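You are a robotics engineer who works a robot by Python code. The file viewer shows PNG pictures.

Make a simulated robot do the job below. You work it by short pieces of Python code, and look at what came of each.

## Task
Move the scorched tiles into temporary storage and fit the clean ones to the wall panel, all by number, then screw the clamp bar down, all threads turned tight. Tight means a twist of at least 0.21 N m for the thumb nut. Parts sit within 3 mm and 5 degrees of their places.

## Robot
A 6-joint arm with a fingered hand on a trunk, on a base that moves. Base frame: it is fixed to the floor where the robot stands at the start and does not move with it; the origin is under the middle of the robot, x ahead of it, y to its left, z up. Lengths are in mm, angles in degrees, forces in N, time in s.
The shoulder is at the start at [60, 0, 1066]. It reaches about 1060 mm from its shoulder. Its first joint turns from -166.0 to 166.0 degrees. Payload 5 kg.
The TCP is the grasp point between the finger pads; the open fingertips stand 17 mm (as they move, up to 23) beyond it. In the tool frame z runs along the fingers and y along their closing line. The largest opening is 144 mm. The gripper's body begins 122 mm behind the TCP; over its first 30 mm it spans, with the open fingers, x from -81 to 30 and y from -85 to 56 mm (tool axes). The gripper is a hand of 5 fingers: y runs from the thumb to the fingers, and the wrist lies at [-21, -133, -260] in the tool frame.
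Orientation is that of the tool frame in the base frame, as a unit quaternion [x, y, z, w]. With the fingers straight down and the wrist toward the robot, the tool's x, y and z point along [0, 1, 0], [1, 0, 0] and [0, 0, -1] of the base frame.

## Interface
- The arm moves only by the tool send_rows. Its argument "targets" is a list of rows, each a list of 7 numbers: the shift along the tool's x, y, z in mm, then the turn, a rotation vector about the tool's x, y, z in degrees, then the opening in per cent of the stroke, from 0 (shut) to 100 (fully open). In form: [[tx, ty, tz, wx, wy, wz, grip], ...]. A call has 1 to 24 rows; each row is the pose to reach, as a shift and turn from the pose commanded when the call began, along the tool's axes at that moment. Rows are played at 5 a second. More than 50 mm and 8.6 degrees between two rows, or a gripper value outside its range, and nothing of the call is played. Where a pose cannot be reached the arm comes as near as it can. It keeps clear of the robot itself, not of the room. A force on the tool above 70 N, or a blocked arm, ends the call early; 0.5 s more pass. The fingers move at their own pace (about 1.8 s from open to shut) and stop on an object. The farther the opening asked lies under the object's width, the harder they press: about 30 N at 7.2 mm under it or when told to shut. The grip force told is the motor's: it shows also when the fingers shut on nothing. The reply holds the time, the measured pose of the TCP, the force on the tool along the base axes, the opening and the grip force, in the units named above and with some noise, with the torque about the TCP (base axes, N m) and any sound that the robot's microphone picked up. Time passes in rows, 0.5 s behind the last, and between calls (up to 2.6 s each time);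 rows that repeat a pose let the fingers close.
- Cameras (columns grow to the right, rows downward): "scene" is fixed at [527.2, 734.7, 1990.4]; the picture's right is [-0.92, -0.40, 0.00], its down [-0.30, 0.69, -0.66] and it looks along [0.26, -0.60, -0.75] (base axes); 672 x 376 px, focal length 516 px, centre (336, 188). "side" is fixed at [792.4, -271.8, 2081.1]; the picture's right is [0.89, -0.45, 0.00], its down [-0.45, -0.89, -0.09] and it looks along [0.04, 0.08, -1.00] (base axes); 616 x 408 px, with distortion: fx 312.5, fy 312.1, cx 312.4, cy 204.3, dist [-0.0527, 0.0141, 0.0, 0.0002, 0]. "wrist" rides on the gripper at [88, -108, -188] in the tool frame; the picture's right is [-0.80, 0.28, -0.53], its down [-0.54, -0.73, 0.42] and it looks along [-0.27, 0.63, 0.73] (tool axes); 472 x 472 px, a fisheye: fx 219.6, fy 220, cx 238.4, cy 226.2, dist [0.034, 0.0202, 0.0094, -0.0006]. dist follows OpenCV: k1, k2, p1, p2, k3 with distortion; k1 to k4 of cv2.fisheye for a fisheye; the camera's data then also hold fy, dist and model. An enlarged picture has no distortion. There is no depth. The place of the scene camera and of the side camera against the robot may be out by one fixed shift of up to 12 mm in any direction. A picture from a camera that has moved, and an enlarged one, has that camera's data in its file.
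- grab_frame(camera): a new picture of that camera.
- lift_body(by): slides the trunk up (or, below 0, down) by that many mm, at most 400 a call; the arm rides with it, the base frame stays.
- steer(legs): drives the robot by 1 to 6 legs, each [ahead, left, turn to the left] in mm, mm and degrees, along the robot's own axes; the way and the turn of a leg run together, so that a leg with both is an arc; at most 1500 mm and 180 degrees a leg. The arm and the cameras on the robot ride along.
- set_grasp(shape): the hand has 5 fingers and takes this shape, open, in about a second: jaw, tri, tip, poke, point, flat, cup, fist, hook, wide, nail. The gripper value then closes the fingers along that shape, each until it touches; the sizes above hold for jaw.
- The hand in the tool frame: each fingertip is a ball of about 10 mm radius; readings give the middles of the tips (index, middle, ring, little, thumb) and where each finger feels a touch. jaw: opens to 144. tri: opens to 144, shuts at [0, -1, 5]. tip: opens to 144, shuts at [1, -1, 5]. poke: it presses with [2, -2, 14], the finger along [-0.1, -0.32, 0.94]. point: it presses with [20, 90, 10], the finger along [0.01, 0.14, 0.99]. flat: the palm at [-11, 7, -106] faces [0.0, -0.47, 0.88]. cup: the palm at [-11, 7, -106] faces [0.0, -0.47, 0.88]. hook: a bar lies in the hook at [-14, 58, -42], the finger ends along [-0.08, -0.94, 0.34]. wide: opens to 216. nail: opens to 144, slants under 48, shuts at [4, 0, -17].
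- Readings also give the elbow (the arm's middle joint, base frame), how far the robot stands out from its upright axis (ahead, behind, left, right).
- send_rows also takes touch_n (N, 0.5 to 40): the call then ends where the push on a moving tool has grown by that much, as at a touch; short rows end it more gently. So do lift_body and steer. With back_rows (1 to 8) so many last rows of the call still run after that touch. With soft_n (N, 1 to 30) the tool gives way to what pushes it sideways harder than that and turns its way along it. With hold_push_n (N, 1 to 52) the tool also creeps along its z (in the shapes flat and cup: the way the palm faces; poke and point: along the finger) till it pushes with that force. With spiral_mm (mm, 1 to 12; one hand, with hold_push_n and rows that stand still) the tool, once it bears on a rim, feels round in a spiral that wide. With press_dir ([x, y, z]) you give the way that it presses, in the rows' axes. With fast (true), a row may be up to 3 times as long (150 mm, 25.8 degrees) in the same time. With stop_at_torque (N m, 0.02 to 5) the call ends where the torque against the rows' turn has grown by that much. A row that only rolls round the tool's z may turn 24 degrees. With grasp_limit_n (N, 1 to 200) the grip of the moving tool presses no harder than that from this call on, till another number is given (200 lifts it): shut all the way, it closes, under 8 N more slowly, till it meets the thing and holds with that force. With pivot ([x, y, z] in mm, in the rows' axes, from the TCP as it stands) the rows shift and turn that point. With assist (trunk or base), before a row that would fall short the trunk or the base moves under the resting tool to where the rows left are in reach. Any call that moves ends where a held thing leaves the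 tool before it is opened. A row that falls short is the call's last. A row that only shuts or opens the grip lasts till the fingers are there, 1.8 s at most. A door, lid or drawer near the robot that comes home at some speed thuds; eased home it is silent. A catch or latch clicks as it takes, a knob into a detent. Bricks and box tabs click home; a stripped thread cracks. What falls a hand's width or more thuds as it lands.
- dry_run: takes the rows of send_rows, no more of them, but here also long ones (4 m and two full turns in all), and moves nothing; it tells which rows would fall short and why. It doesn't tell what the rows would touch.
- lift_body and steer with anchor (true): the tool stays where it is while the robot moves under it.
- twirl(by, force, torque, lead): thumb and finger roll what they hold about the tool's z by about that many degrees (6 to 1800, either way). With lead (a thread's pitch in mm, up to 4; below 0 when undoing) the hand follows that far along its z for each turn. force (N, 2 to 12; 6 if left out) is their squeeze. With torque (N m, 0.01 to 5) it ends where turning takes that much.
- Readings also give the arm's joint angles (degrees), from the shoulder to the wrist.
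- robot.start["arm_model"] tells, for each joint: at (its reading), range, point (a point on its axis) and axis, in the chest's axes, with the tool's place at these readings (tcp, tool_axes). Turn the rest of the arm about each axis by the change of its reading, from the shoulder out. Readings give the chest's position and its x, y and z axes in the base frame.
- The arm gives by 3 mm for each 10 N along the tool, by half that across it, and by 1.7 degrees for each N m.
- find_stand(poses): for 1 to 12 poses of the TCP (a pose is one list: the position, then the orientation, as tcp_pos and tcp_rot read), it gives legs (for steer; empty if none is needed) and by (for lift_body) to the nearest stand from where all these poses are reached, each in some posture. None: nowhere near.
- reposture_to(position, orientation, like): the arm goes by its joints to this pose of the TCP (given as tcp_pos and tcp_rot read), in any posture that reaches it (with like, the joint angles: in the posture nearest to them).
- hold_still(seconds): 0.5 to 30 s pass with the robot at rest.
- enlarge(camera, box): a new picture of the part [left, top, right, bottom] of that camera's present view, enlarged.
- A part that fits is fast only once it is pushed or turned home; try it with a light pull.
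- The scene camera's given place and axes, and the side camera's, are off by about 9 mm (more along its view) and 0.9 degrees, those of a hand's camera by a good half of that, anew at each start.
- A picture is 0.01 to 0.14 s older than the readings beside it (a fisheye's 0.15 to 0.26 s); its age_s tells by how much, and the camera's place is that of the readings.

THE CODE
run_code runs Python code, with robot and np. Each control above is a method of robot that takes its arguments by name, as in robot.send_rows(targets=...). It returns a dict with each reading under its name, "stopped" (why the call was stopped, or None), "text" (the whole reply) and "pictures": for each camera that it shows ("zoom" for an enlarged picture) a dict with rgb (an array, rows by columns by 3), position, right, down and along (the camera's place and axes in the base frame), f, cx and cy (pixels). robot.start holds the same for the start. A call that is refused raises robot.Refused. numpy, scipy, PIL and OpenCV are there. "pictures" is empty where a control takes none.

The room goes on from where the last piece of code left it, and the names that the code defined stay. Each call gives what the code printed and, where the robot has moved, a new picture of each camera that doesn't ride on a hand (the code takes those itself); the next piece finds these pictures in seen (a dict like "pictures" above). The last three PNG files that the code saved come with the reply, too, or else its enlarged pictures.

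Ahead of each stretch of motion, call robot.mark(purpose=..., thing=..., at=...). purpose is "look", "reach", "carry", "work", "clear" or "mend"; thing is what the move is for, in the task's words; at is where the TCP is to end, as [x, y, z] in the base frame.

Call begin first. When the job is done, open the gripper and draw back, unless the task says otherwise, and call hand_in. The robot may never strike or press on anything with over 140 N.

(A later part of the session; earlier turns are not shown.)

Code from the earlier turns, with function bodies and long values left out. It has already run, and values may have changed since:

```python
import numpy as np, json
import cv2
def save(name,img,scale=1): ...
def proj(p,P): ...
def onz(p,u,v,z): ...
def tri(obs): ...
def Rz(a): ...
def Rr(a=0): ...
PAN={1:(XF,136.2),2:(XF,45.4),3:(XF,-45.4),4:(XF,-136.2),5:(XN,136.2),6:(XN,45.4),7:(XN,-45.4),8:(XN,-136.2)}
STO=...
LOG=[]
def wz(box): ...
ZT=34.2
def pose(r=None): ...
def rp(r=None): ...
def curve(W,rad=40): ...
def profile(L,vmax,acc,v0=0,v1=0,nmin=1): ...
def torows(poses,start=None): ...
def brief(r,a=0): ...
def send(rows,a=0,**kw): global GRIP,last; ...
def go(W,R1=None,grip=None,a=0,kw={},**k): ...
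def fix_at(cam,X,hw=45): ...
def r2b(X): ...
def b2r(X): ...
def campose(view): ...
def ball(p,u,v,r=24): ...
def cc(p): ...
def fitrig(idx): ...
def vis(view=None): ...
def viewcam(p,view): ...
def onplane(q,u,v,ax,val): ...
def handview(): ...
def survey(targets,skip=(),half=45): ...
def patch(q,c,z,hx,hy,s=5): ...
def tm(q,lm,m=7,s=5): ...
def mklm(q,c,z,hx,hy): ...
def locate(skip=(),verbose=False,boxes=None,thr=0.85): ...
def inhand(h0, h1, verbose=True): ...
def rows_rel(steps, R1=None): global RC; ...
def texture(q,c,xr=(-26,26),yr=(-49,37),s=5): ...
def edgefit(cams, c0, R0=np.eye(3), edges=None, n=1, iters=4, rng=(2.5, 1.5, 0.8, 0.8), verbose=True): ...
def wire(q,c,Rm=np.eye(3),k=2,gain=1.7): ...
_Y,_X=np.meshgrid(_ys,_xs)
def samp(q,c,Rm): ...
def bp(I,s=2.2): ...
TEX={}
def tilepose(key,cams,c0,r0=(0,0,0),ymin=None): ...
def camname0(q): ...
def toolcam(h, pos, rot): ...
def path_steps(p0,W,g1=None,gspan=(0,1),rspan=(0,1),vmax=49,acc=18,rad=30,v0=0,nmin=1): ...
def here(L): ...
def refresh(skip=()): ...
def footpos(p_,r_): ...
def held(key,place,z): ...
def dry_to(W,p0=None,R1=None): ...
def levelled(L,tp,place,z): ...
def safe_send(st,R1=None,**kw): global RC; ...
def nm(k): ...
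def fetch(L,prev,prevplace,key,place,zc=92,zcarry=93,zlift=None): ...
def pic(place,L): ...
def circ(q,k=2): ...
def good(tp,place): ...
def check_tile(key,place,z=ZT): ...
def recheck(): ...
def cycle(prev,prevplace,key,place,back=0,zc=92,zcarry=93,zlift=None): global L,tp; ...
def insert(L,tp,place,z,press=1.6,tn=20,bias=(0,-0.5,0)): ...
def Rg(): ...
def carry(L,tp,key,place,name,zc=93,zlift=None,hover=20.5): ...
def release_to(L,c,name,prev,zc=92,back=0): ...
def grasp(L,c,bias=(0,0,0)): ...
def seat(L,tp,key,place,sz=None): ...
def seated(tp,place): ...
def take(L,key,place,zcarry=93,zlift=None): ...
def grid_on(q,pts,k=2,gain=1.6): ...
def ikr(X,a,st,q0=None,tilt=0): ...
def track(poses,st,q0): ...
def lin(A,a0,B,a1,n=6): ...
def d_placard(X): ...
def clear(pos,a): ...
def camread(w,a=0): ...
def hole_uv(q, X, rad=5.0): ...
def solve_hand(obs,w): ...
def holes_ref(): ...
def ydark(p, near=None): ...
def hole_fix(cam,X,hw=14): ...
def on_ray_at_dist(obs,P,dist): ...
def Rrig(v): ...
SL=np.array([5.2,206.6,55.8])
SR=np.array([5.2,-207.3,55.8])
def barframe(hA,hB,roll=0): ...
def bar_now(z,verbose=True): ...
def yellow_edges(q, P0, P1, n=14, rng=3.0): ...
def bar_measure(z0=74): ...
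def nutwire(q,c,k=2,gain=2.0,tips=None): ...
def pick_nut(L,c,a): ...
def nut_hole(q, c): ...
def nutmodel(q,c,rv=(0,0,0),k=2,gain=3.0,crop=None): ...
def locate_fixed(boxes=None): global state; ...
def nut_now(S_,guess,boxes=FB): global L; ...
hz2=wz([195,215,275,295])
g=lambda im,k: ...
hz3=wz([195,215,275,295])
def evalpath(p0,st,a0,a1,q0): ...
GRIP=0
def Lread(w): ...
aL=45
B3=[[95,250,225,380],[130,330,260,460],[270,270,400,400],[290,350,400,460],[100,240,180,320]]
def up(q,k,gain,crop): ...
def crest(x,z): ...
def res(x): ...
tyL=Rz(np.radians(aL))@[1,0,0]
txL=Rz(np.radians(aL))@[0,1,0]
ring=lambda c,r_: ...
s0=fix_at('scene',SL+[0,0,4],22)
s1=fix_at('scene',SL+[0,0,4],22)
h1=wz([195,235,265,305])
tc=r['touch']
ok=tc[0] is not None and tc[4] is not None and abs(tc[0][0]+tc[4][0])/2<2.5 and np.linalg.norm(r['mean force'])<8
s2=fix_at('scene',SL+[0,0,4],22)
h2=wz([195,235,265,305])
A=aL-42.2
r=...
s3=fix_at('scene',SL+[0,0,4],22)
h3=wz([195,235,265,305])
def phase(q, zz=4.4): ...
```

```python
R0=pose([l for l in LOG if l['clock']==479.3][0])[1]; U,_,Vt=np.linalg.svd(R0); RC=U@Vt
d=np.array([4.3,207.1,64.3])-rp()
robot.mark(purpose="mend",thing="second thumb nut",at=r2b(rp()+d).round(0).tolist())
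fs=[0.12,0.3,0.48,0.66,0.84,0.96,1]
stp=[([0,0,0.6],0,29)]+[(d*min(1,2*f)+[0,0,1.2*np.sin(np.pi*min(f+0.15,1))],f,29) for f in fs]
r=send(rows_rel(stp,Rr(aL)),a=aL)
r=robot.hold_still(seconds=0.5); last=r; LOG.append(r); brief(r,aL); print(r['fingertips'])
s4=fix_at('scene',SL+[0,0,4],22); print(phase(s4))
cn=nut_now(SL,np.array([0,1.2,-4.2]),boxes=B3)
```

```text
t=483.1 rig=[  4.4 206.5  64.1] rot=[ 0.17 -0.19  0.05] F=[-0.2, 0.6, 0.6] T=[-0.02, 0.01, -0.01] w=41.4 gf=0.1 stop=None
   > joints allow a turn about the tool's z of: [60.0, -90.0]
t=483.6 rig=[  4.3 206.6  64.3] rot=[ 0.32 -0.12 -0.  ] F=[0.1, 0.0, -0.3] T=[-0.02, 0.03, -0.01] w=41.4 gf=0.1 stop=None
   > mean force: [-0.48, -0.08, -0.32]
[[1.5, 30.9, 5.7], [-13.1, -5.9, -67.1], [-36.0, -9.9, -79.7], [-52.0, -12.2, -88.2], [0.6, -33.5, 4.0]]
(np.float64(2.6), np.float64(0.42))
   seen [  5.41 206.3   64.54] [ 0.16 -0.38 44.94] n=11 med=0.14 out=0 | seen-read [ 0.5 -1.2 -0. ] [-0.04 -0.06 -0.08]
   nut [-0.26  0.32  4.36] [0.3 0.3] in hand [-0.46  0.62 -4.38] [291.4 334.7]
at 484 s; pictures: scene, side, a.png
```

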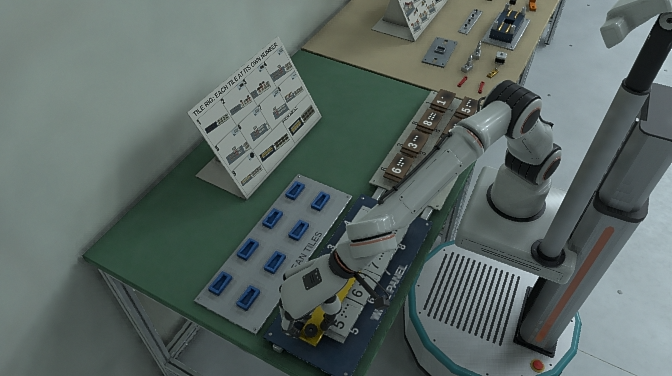

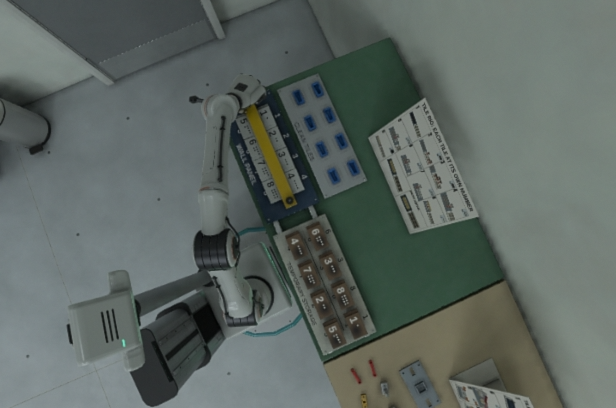

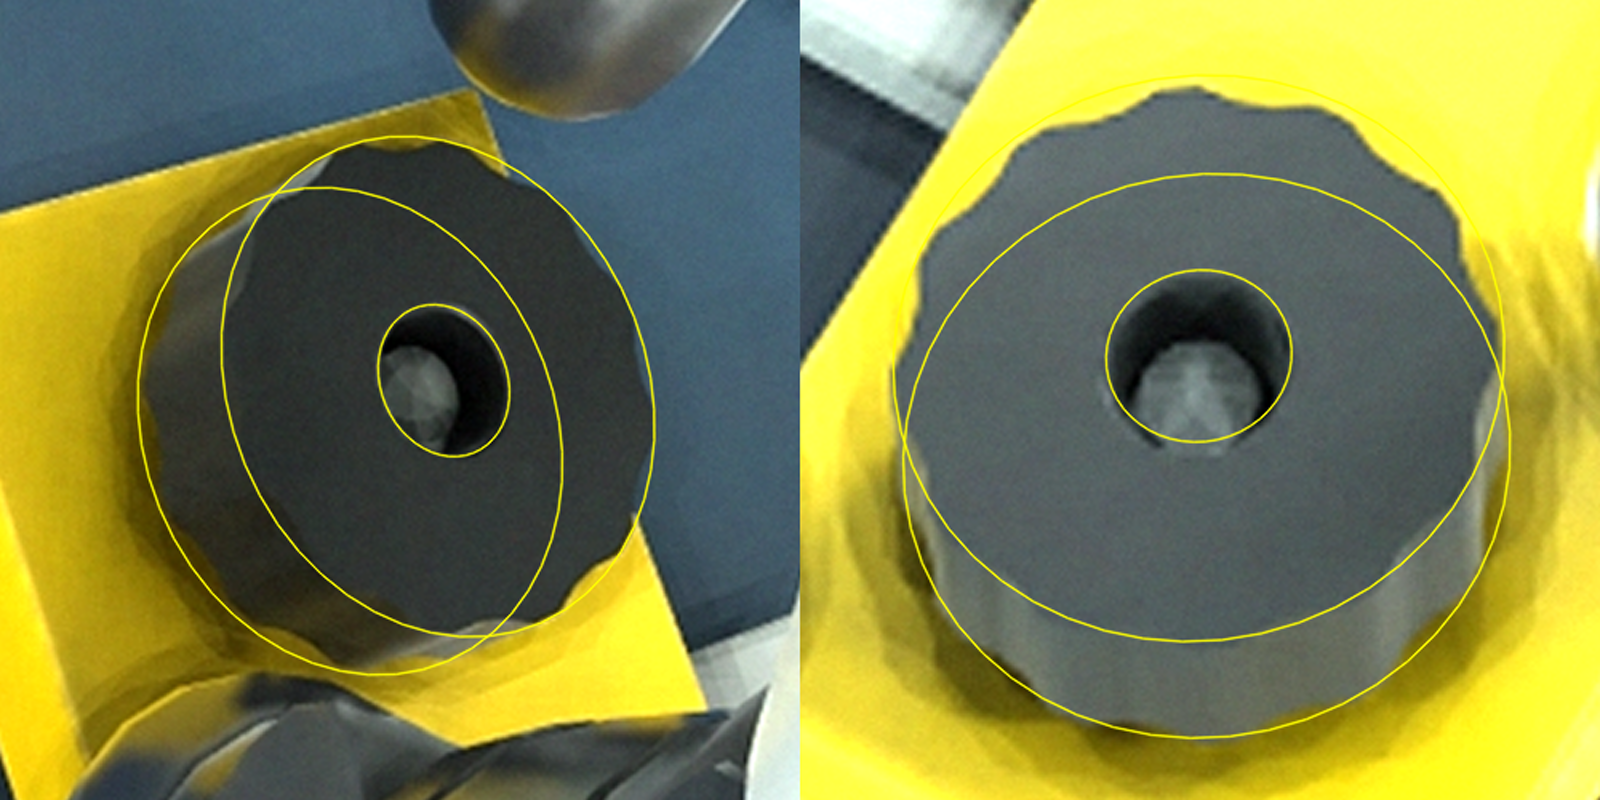

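```python
d=0.5*txL-0.9*tyL+[0,0,-0.3]
r=send(rows_rel([(d,1,24),(d,1,0),(d,1,0),(d,1,0)]),a=aL,grasp_limit_n=24); print(r['fingertips'])
s5=fix_at('scene',SL+[0,0,4],22); h5=wz([195,235,265,305]); print(phase(s5))
save('a.png',np.hstack([g(s['rgb'],2.4)[:,100:570] for s in (s4,s5)]),1.7)
save('b.png',np.hstack([g(s['rgb'],3) for s in (h1,h5)]),1.5)
```

```text
t=485.7 rig=[  4.2 207.3  63.3] rot=[ 0.28 -0.23  0.05] F=[1.8, 2.3, 0.6] T=[0.03, 0.0, 0.05] w=24.3 gf=23.5 stop=None
   > mean force: [1.16, 1.32, 0.13]
   > touch: [[0.0, 14.9, 5.4], -, -, -, [0.5, -14.8, 4.3]]
   > joints allow a turn about the tool's z of: [60.0, -90.0]
[[-0.2, 21.2, 5.8], [-12.3, -6.3, -79.0], [-35.4, -8.8, -89.4], [-51.0, -10.0, -97.6], [-0.9, -23.0, 3.6]]
(np.float64(3.0), np.float64(0.47))
at 486 s; pictures: scene, side, a.png, b.png
```

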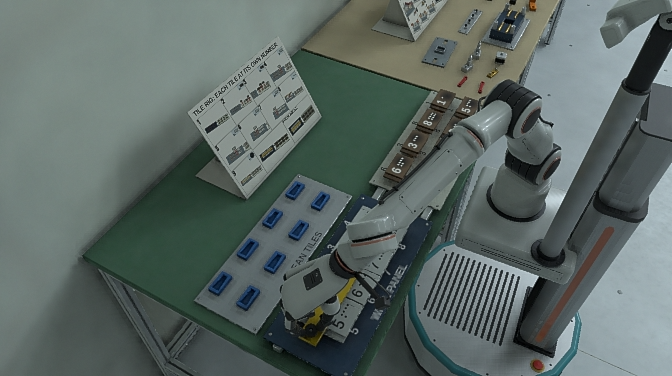

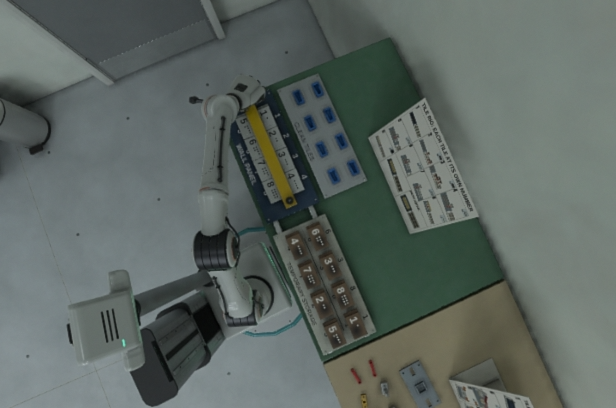

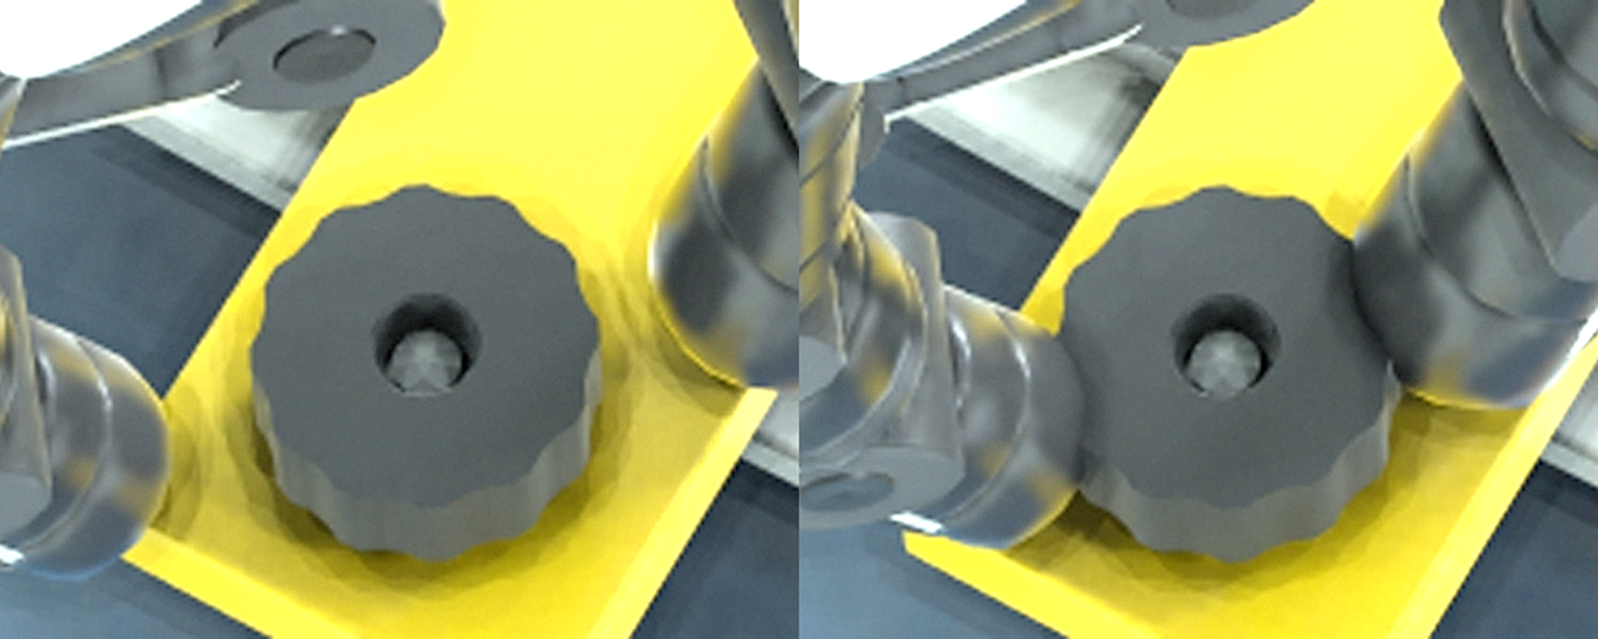

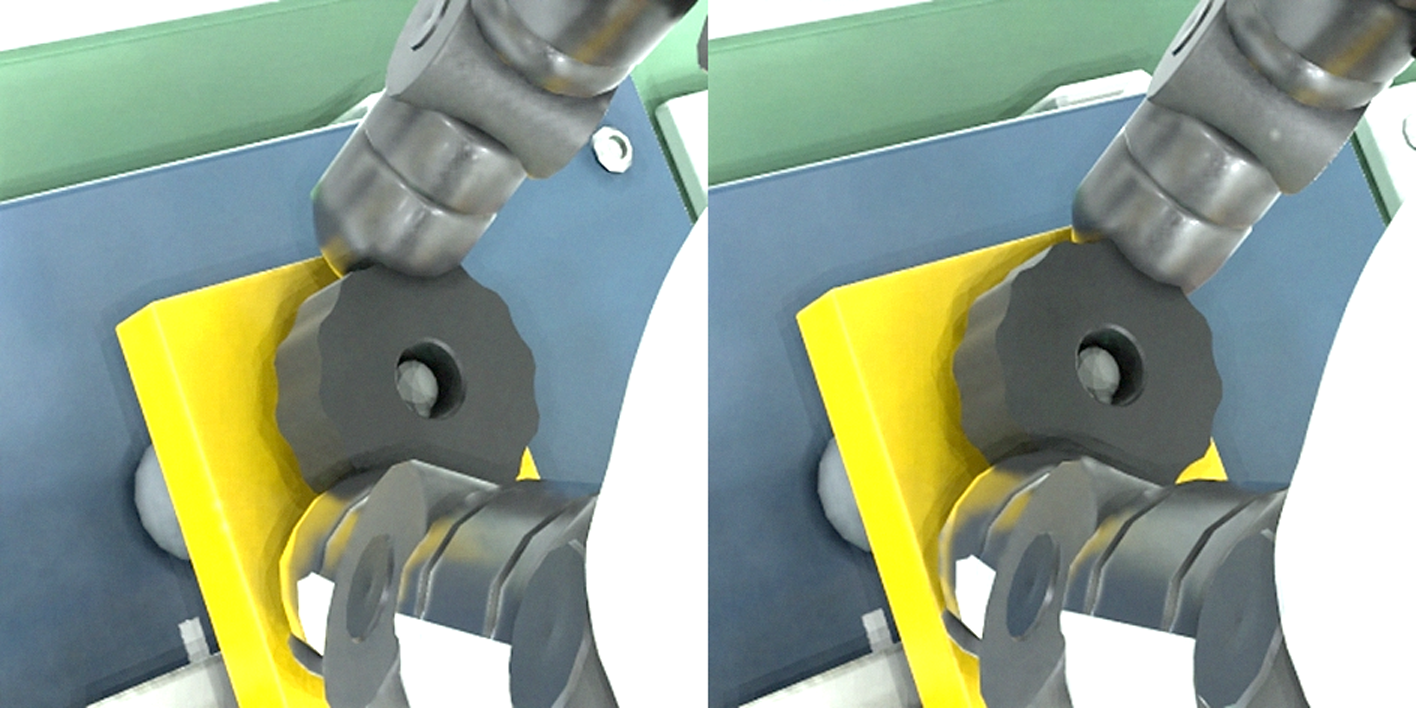

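```python
robot.mark(purpose="work",thing="second thumb nut",at=r2b(rp()).round(0).tolist())
rows=[[0,0,0,0,0,1.7*i,0] for i in range(1,25)]
r=send(rows,a=aL,stop_at_torque=0.25,pivot=[0.3,0,0]); print(r['fingertips'])
s6=fix_at('scene',SL+[0,0,4],22); h6=wz([195,235,265,305]); print(phase(s6))
save('a.png',np.hstack([g(s['rgb'],2.4)[:,100:570] for s in (s5,s6)]),1.7)
save('b.png',np.hstack([g(s['rgb'],3) for s in (h5,h6)]),1.5)
```

```text
t=491.0 rig=[  4.2 207.6  63.4] rot=[  0.32  -0.12 -27.79] F=[0.7, 1.6, -0.3] T=[0.01, -0.04, 0.49] w=23.2 gf=24.2 stop=stopped in row 18: the torque grew by the amount asked; the commanded pose is now the measured one
   > touch: [[-0.9, 14.0, 4.8], -, -, -, [1.3, -15.2, 4.1]]
   > joints allow a turn about the tool's z of: [30.0, -120.0]
   > stopped in row 18: the torque grew by the amount asked; the commanded pose is now the measured one
[[-0.2, 21.2, 5.8], [-11.8, -3.5, -84.1], [-36.5, -5.9, -92.5], [-52.2, -8.3, -100.9], [0.4, -23.1, 3.6]]
(np.float64(1.4), np.float64(0.41))
at 491 s; pictures: scene, side, a.png, b.png
```

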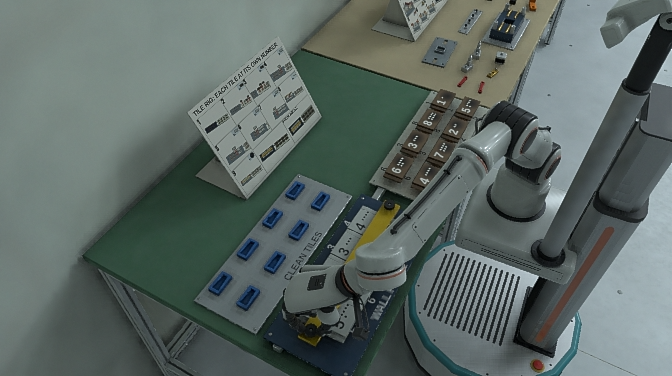

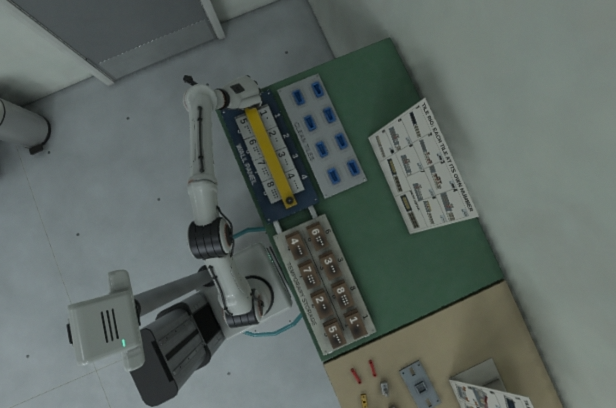

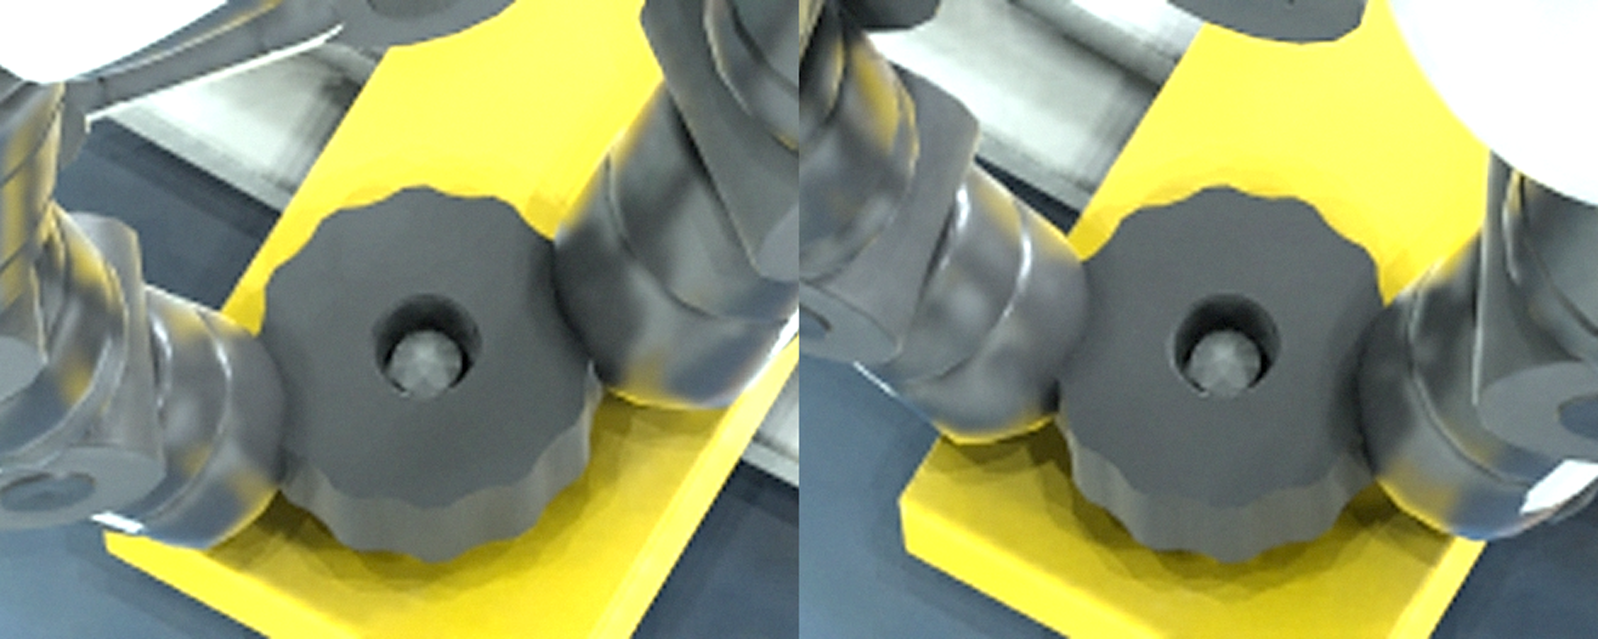

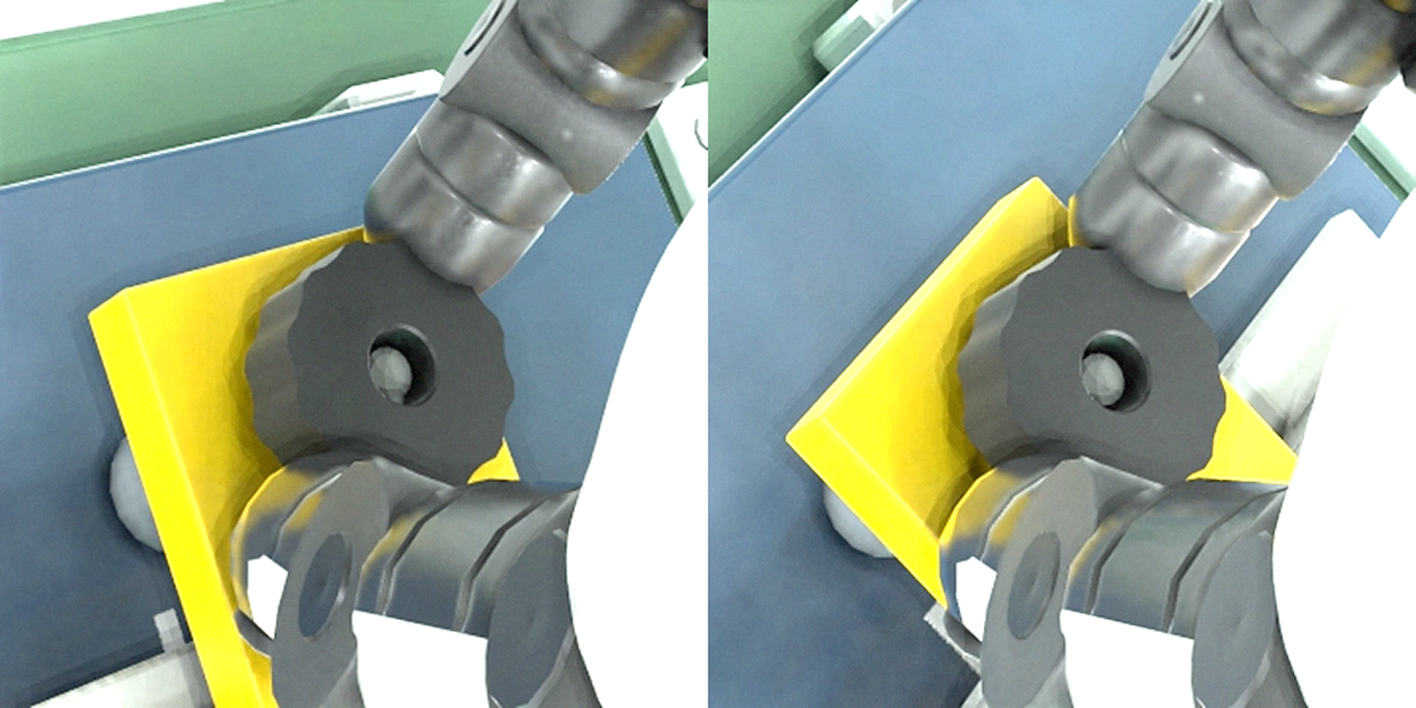

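```python
A=aL-27.8
r=robot.hold_still(seconds=0.5); last=r; LOG.append(r); brief(r,A); print(r['fingertips'])
s7=fix_at('scene',SL+[0,0,4],22); print(phase(s7))
print([ (l['clock'],k,l[k]) for l in LOG for k in l if 'sound' in k or 'heard' in k or 'micro' in k][-10:])
p0=rp()
G0=GRIP; GRIP=31
stc=path_steps(p0+[0,0,14],[p0+[0,0,70],[90,60,260]],g1=60,rspan=(0.2,1),vmax=45,acc=14,rad=60,v0=10)
evalpath(p0+[0,0,14],stc,A,A,last['joint angles']); GRIP=G0
```

```text
t=491.6 rig=[  4.3 207.6  63.4] rot=[ 0.28 -0.2   0.01] F=[0.4, 0.2, 0.0] T=[0.05, -0.08, 0.45] w=23.2 gf=23.7 stop=None
   > mean force: [0.64, 1.16, -0.27]
   > touch: [[0.1, 13.8, 4.6], -, -, -, [1.1, -14.7, 4.2]]
[[-0.2, 21.2, 5.8], [-11.8, -3.5, -84.1], [-36.5, -5.9, -92.5], [-52.2, -8.3, -100.9], [0.4, -23.1, 3.6]]
(np.float64(1.4), np.float64(0.42))
[]
[  4. 208.  93.] 17 step 15 0.0 [-72.  37.   0.  63. -56.  74.  49.] 0.0 (448.8, 16)
[  6. 204. 120.] 17 step 27 0.0 [-71.  37.   0.  60. -56.  77.  45.] 0.0 (456.9, 16)
[ 18. 183. 150.] 17 step 39 0.0 [-70.  33.   0.  62. -55.  79.  42.] 0.0 (451.3, 16)
[ 34. 156. 178.] 17 step 42 0.0 [-68.  29.   0.  64. -54.  79.  39.] 0.0 (435.5, 7)
[ 51. 127. 203.] 17 step 42 0.0 [-65.  25.   0.  67. -53.  79.  36.] 0.0 (418.4, 7)
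[ 68.  98. 227.] 17 step 41 0.0 [-63.  21.   0.  68. -52.  79.  32.] 0.0 (403.0, 7)
[ 80.  77. 245.] 17 step 31 0.0 [-61.  19.   0.  69. -51.  80.  29.] 0.0 (392.3, 7)
[ 88.  64. 256.] 17 step 18 0.0 [-59.  18.   0.  69. -51.  81.  28.] 0.0 (386.3, 7)
[ 90.  60. 260.] 17 step 6 0.0 [-59.  17.   0.  69. -50.  81.  27.] 0.0 (384.3, 7)
at 492 s; pictures: scene, side, 1348_zoom.png
```

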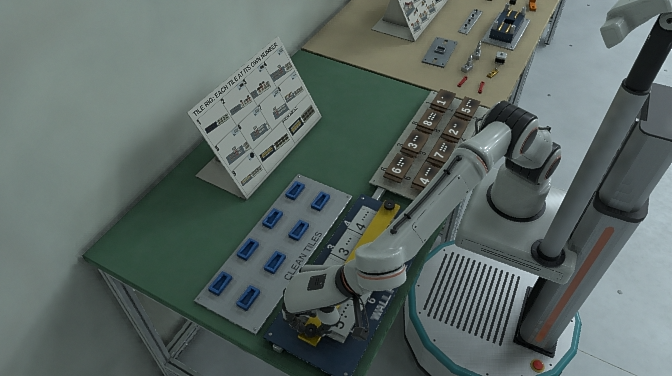

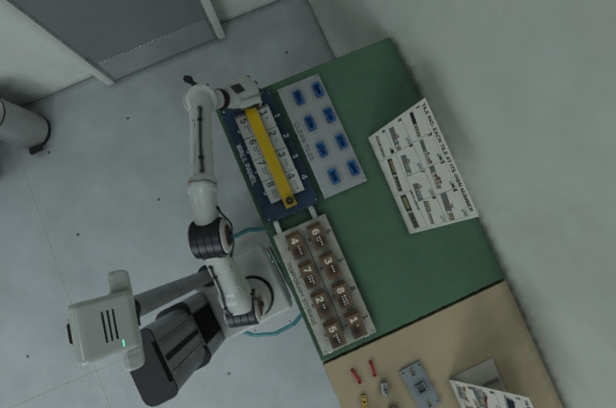

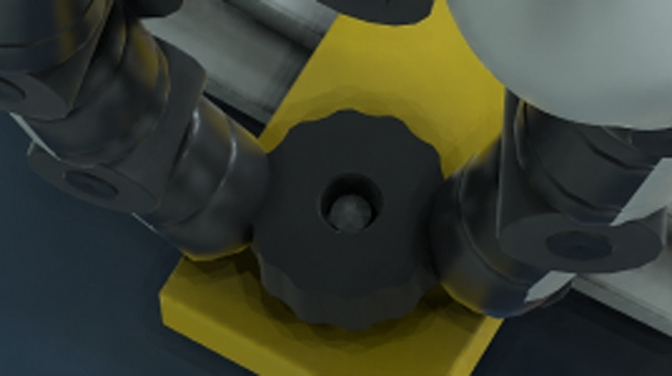

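```python
R0=pose([l for l in LOG if l['clock']==491.0][0])[1]; U,_,Vt=np.linalg.svd(R0); RC=U@Vt
side_before=[fix_at('side',np.array([0,y,34.]),45) for y in (100,-100)]
side_sto=fix_at('side',np.array([10,-520,34.]),70)
p0=rp(); pe=np.array([150,-40,230.])
robot.mark(purpose="clear",thing="second thumb nut",at=r2b(pe).round(0).tolist())
GRIP=31
stc=path_steps(p0+[0,0,14],[p0+[0,0,70],pe],g1=100,gspan=(0.12,0.9),rspan=(0.2,1),vmax=47,acc=14,rad=60,v0=10)
stc=[([0,0,0.5],0,31),([0,0,5],0,31),([0,0,14],0,31)]+[(d+[0,0,14],f,gv) for d,f,gv in stc]
print(len(stc))
r=safe_send(stc,Rr(17),a=17,grasp_limit_n=200)
print(PAN,STO)
```

```text
14
t=495.6 rig=[148.5 -41.6 230.3] rot=[-0.06  0.32 -0.93] F=[-0.3, -0.4, 0.9] T=[0.01, -0.01, -0.01] w=136.5 gf=0.0 stop=None
   > joints allow a turn about the tool's z of: [80.0, -120.0]
{1: (47.9, 136.2), 2: (47.9, 45.4), 3: (47.9, -45.4), 4: (47.9, -136.2), 5: (-37.8, 136.2), 6: (-37.8, 45.4), 7: (-37.8, -45.4), 8: (-37.8, -136.2)} {6: (47.9, -370.85), 3: (47.9, -489.85), 8: (47.9, -608.85), 1: (47.9, -727.85), 4: (-37.8, -370.85), 7: (-37.8, -489.85), 2: (-37.8, -608.85), 5: (-37.8, -727.85)}
at 496 s; pictures: scene, side, 1350_zoom.png, 1351_zoom.png, 1352_zoom.png
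```

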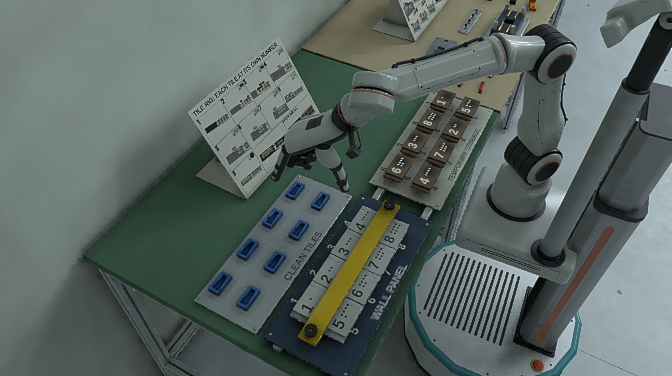

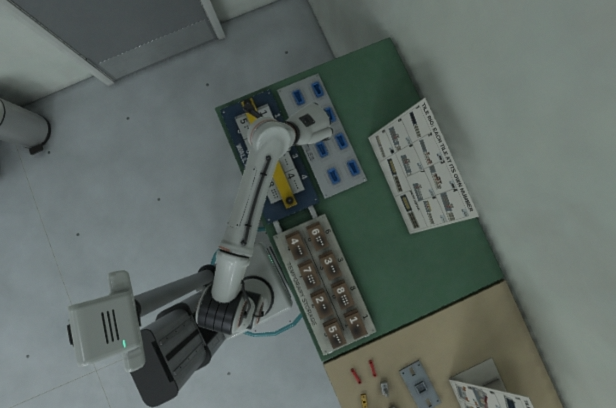

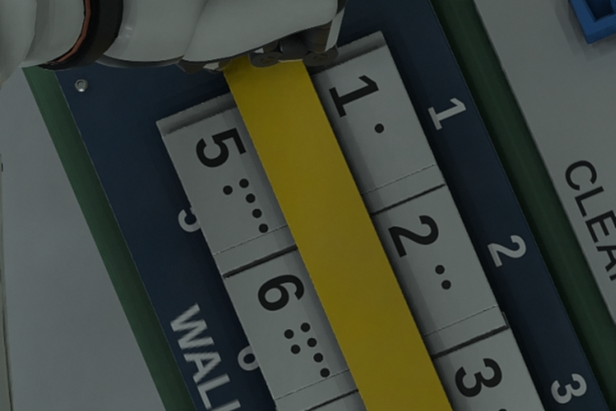

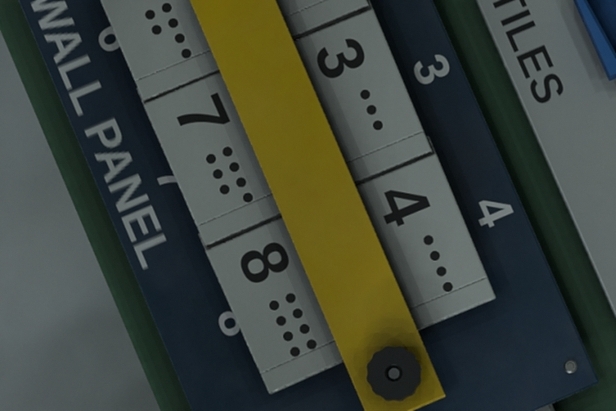

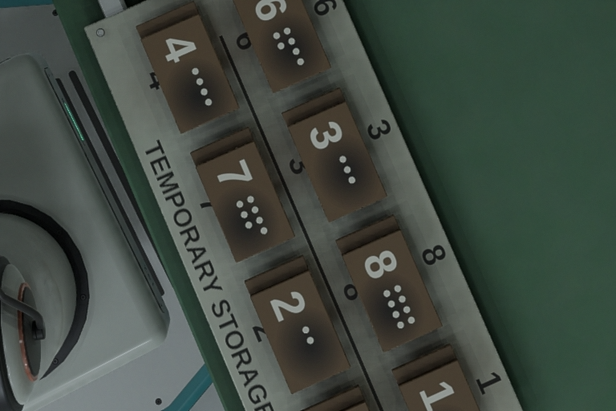

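```python
print(list(TEX.keys()))
for n,pl in STO.items():
    key=[k for k in TEX if k[0]!='c' and str(n) in str(k)][0]
    try: check_tile(key,pl)
    except Exception as e: print(key,e)
# nuts
ims=[]
for nm,S_ in (('L',SL),('R',SR)):
    a=cc(fix_at('scene',S_+[0,0,4],22)); b=cc(fix_at('side',S_+[0,0,4],22))
    try:
        ha=nut_hole(a,S_+[0,0,4.2]); hb=nut_hole(b,S_+[0,0,4.2]); X,e=tri([(a,*ha),(b,*hb)]); print(nm,(b2r(X)-S_).round(2),np.round(e,2))
    except Exception as e: print(nm,e)
    ims.append(np.hstack([g(a['rgb'],2.2)[:376,100:570],g(b['rgb'],2.2)[16:392,70:540]]))
print(phase(fix_at('scene',SL+[0,0,4],22)))
save('a.png',np.vstack(ims),1.5)
pz=fix_at('scene',np.array([5,0,34.]),150); save('b.png',g(pz['rgb'],1.5),2)
pz=fix_at('scene',np.array([5,-550,34.]),110); save('c.png',g(pz['rgb'],1.5),2)
```

```text
[('s', 1), ('c', 1), ('s', 2), ('c', 2), ('s', 3), ('c', 3), ('s', 4), ('c', 4), ('s', 5), ('c', 5), ('s', 6), ('c', 6), ('s', 7), ('c', 7), ('s', 8), ('c', 8)]
   placed ('s', 6) [0.44 0.05 0.11] [ 0.23 -0.11 -0.03] 0.11 2 cams
   placed ('s', 3) [ 0.38 -0.62  0.09] [ 0.31 -0.02  0.05] 0.07 2 cams
   placed ('s', 8) [-0.46 -0.01  0.06] [ 0.31 -0.26  0.07] 0.08 2 cams
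   placed ('s', 1) [-0.33 -0.16  0.02] [ 0.3   0.11 -0.05] 0.07 2 cams
   placed ('s', 4) [-0.57 -0.02  0.01] [ 0.21 -0.09  0.22] 0.08 2 cams
   placed ('s', 7) [-0.17 -0.11 -0.04] [ 0.28 -0.17  0.03] 0.09 2 cams
   placed ('s', 2) [-0.73 -0.12 -0.03] [ 0.36 -0.01  0.02] 0.13 2 cams
   placed ('s', 5) [-0.54 -0.08  0.02] [ 0.19 -0.19 -0.01] 0.16 2 cams
L [-0.2   0.54  3.56] [0.26 0.26]
R [-0.24  0.35  4.08] [0.05 0.05]
(np.float64(2.2), np.float64(0.42))
at 518 s; pictures: a.png, b.png, c.png
```

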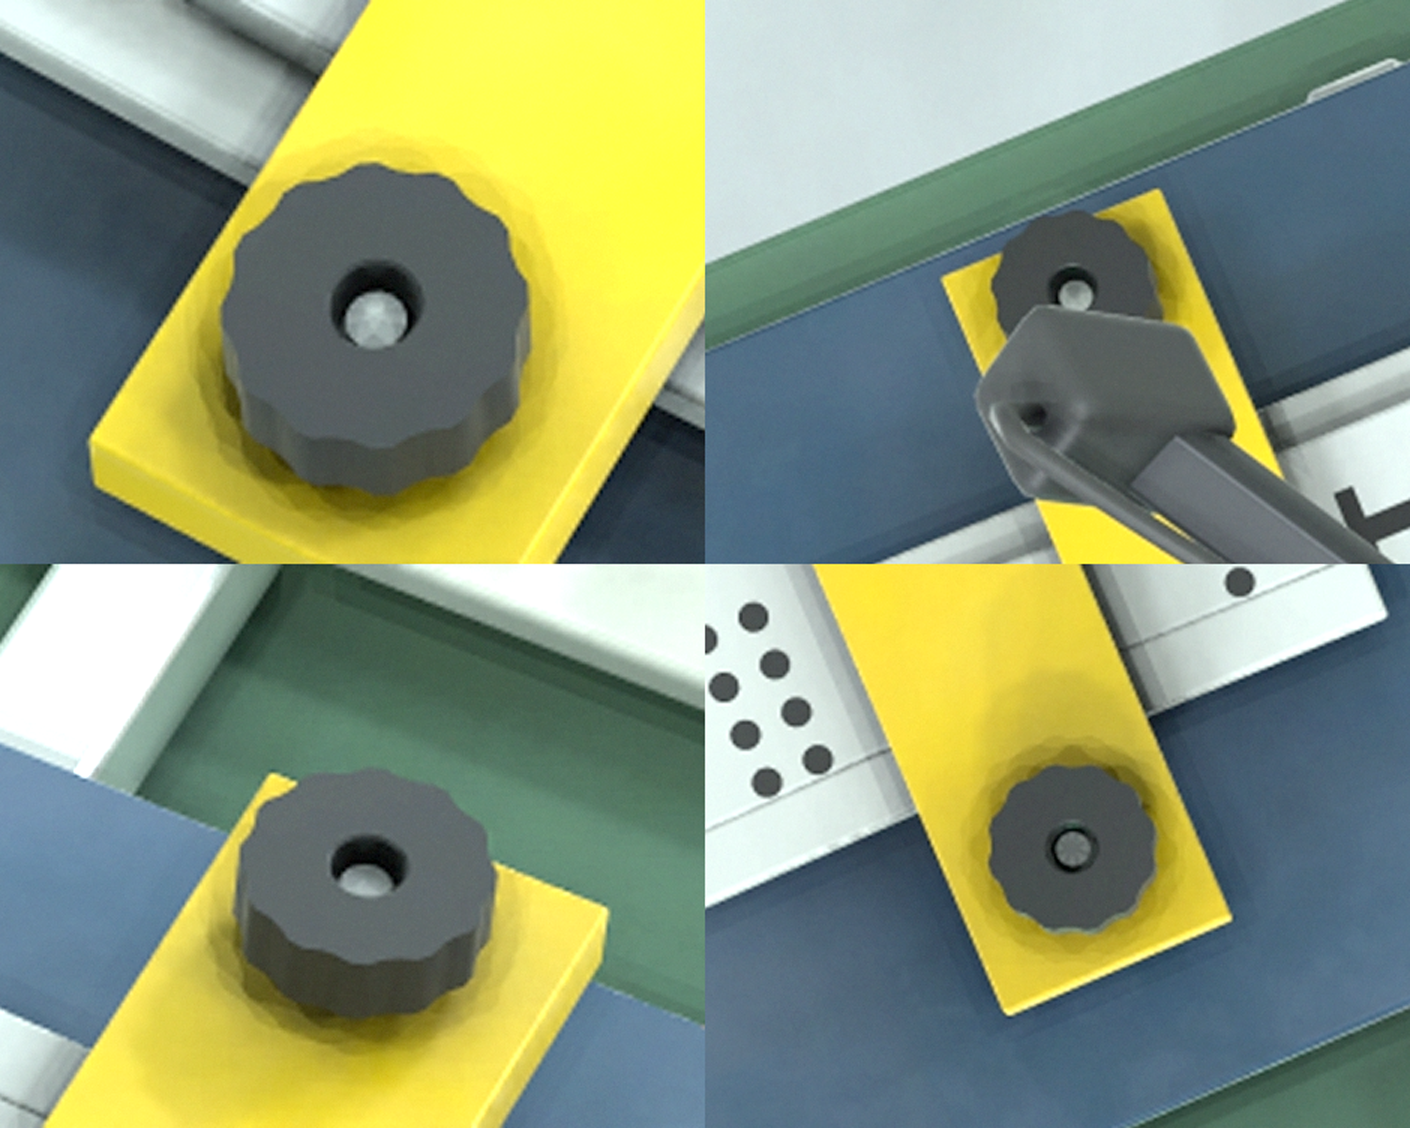

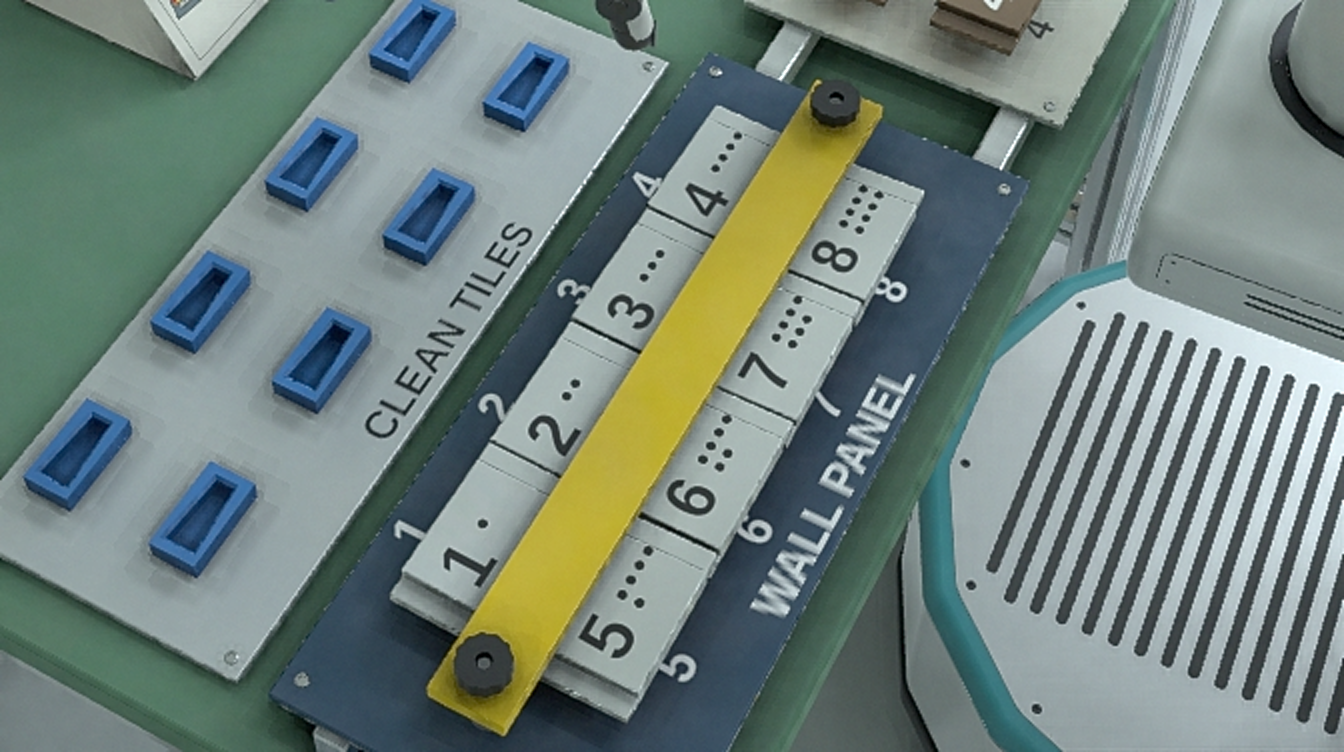

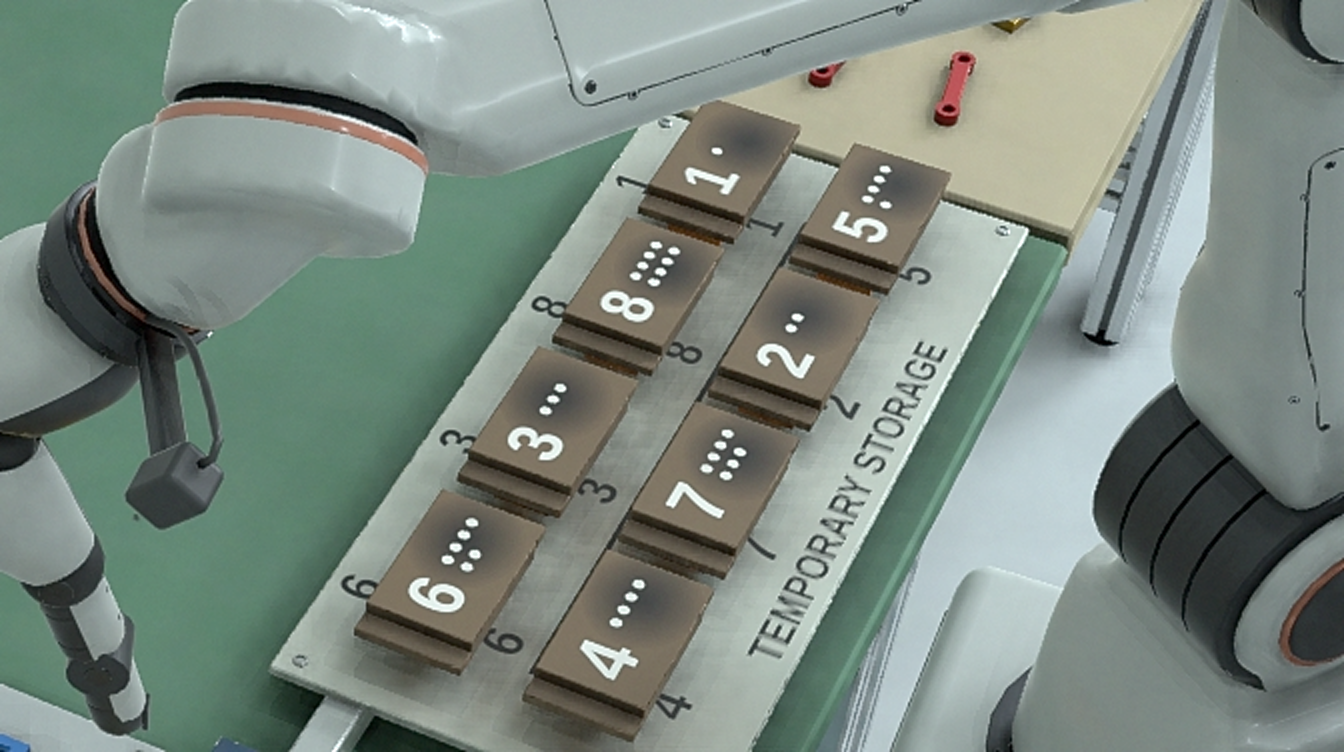

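```python
def crest_phase(q,P,z):
    X=np.array([b2r(onz(q,u,v,r2b([5,-207,z])[2])) for u,v in P])[:,:2]; return X
q=cc(hz3); X=crest_phase(q,(np.array([[452,467],[457,525],[258,450],[292,400],[338,383]]))/1.5,60)
hc=crest_phase(q,[(360/1.5,497/1.5)],60)[0]; print('gripped',np.round(np.degrees(np.arctan2(*(X-hc).T[::-1]))%30,1),np.hypot(*(X-hc).T).round(1))
b=cc(fix_at('side',SR+[0,0,4],22)); c=SR+[-0.24,0.35,4.1]; gi=cv2.GaussianBlur(b['rgb'].astype(np.float32),(0,0),0.8)
t=np.radians(np.arange(0,360,1.0)); rr=np.arange(12.5,17,0.05); out=[]
for a_ in t:
    uv=proj(b,r2b(c+np.stack([rr*np.cos(a_),rr*np.sin(a_),0*rr],1))).astype(np.float32)
    v=cv2.remap(gi,uv[None,:,0],uv[None,:,1],cv2.INTER_LINEAR)[0]; v=v[:,0]-v[:,2]; out.append(rr[np.argmax(np.gradient(v))])
z_=(np.array(out)*np.exp(12j*t)).mean(); print('now',round(np.degrees(np.angle(z_))/12%30,1),abs(z_).round(2))
# clean tiles: match the visible part of each face
for n,pl in PAN.items():
    q=cc(fix_at('scene',(*pl,ZT),56)); T=bp(TEX[('c',n)],4)
    m=((_X>-12)&(_X<22) if pl[0]>0 else (_X<12)&(_X>-22))&(_Y<33)&(_Y>-37)
    def cost(x):
        I=bp(samp(q,(pl[0]+x[0],pl[1]+x[1],ZT),Rz(np.radians(x[2])))[0],4); return -np.corrcoef(I[m],T[m])[0,1]
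    from scipy.optimize import minimize
    s=minimize(cost,[0,0,0],method='Nelder-Mead',options=dict(initial_simplex=[[0,0,0],[1,0,0],[0,1,0],[0,0,1]],xatol=0.03,fatol=1e-4))
    print(n,s.x.round(2),round(-s.fun,3))
save('a.png',np.hstack([robot.start['pictures']['scene']['rgb'],robot.grab_frame(camera='scene')['pictures']['scene']['rgb']]),1.3)
```

```text
gripped [22.3 22.9 14.5 10.8 11.3] [15.6 14.9 15.3 15.  15.1]
now 20.8 0.18
1 [-0.69 -0.83 -1.05] 0.985
2 [-0.77 -0.23 -0.43] 0.988
3 [-0.66 -0.55 -1.1 ] 0.99
4 [-0.61 -0.49 -0.96] 0.991
5 [ 0.98  0.23 -0.16] 0.994
6 [ 0.84 -0.61  0.01] 0.992
7 [ 0.44 -0.06  0.97] 0.989
8 [ 0.71 -0.02  1.07] 0.988
at 533 s; pictures: a.png
```

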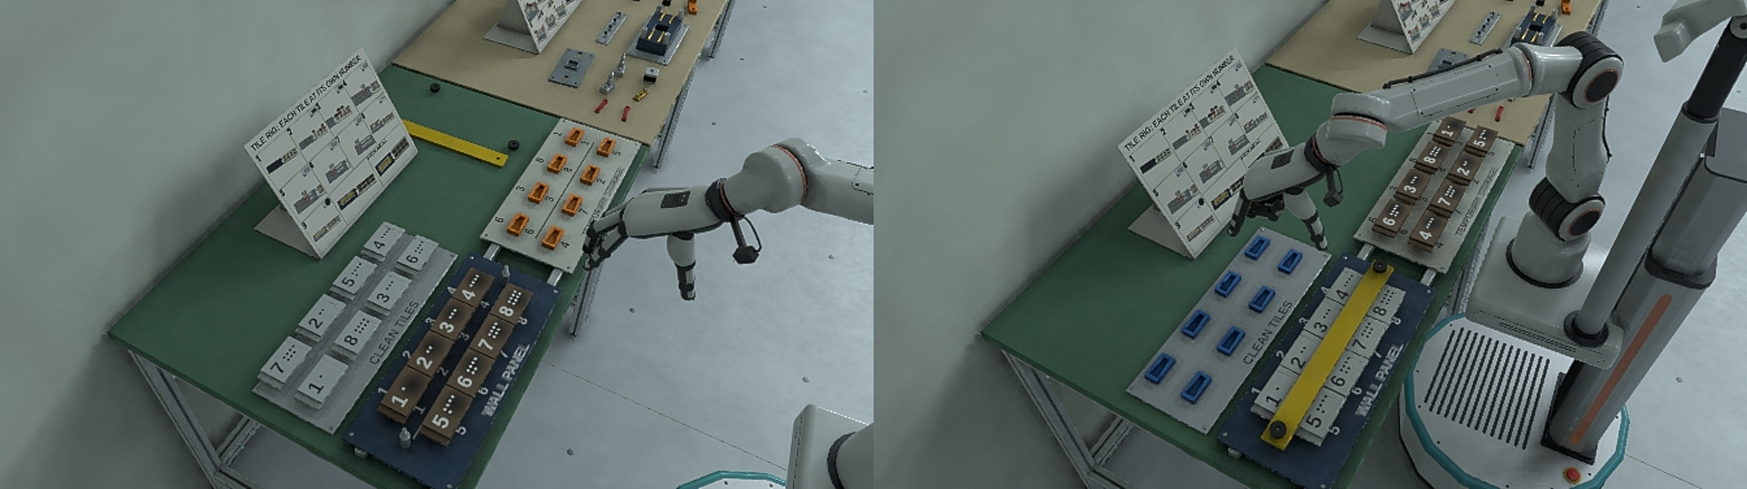

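```python
ims=[]
for h in (hz2,hz3):
    q=cc(h); a=nut_hole(q,b2r(onz(q,238,332,r2b([5,-207,60])[2]))); c=b2r(onz(q,*a,r2b([5,-207,60])[2]))
    pl=[(np.array([c+[11*np.cos(t_),11*np.sin(t_),0],c+[15*np.cos(t_),15*np.sin(t_),0]]),'') for t_ in np.radians(20.8+30*np.arange(12))]
    ims.append(grid_on(q,pl,k=4,gain=3.0)[950:1700,550:1300])
save('a.png',np.hstack(ims),1)
```

```text
at 533 s; pictures: a.png
```

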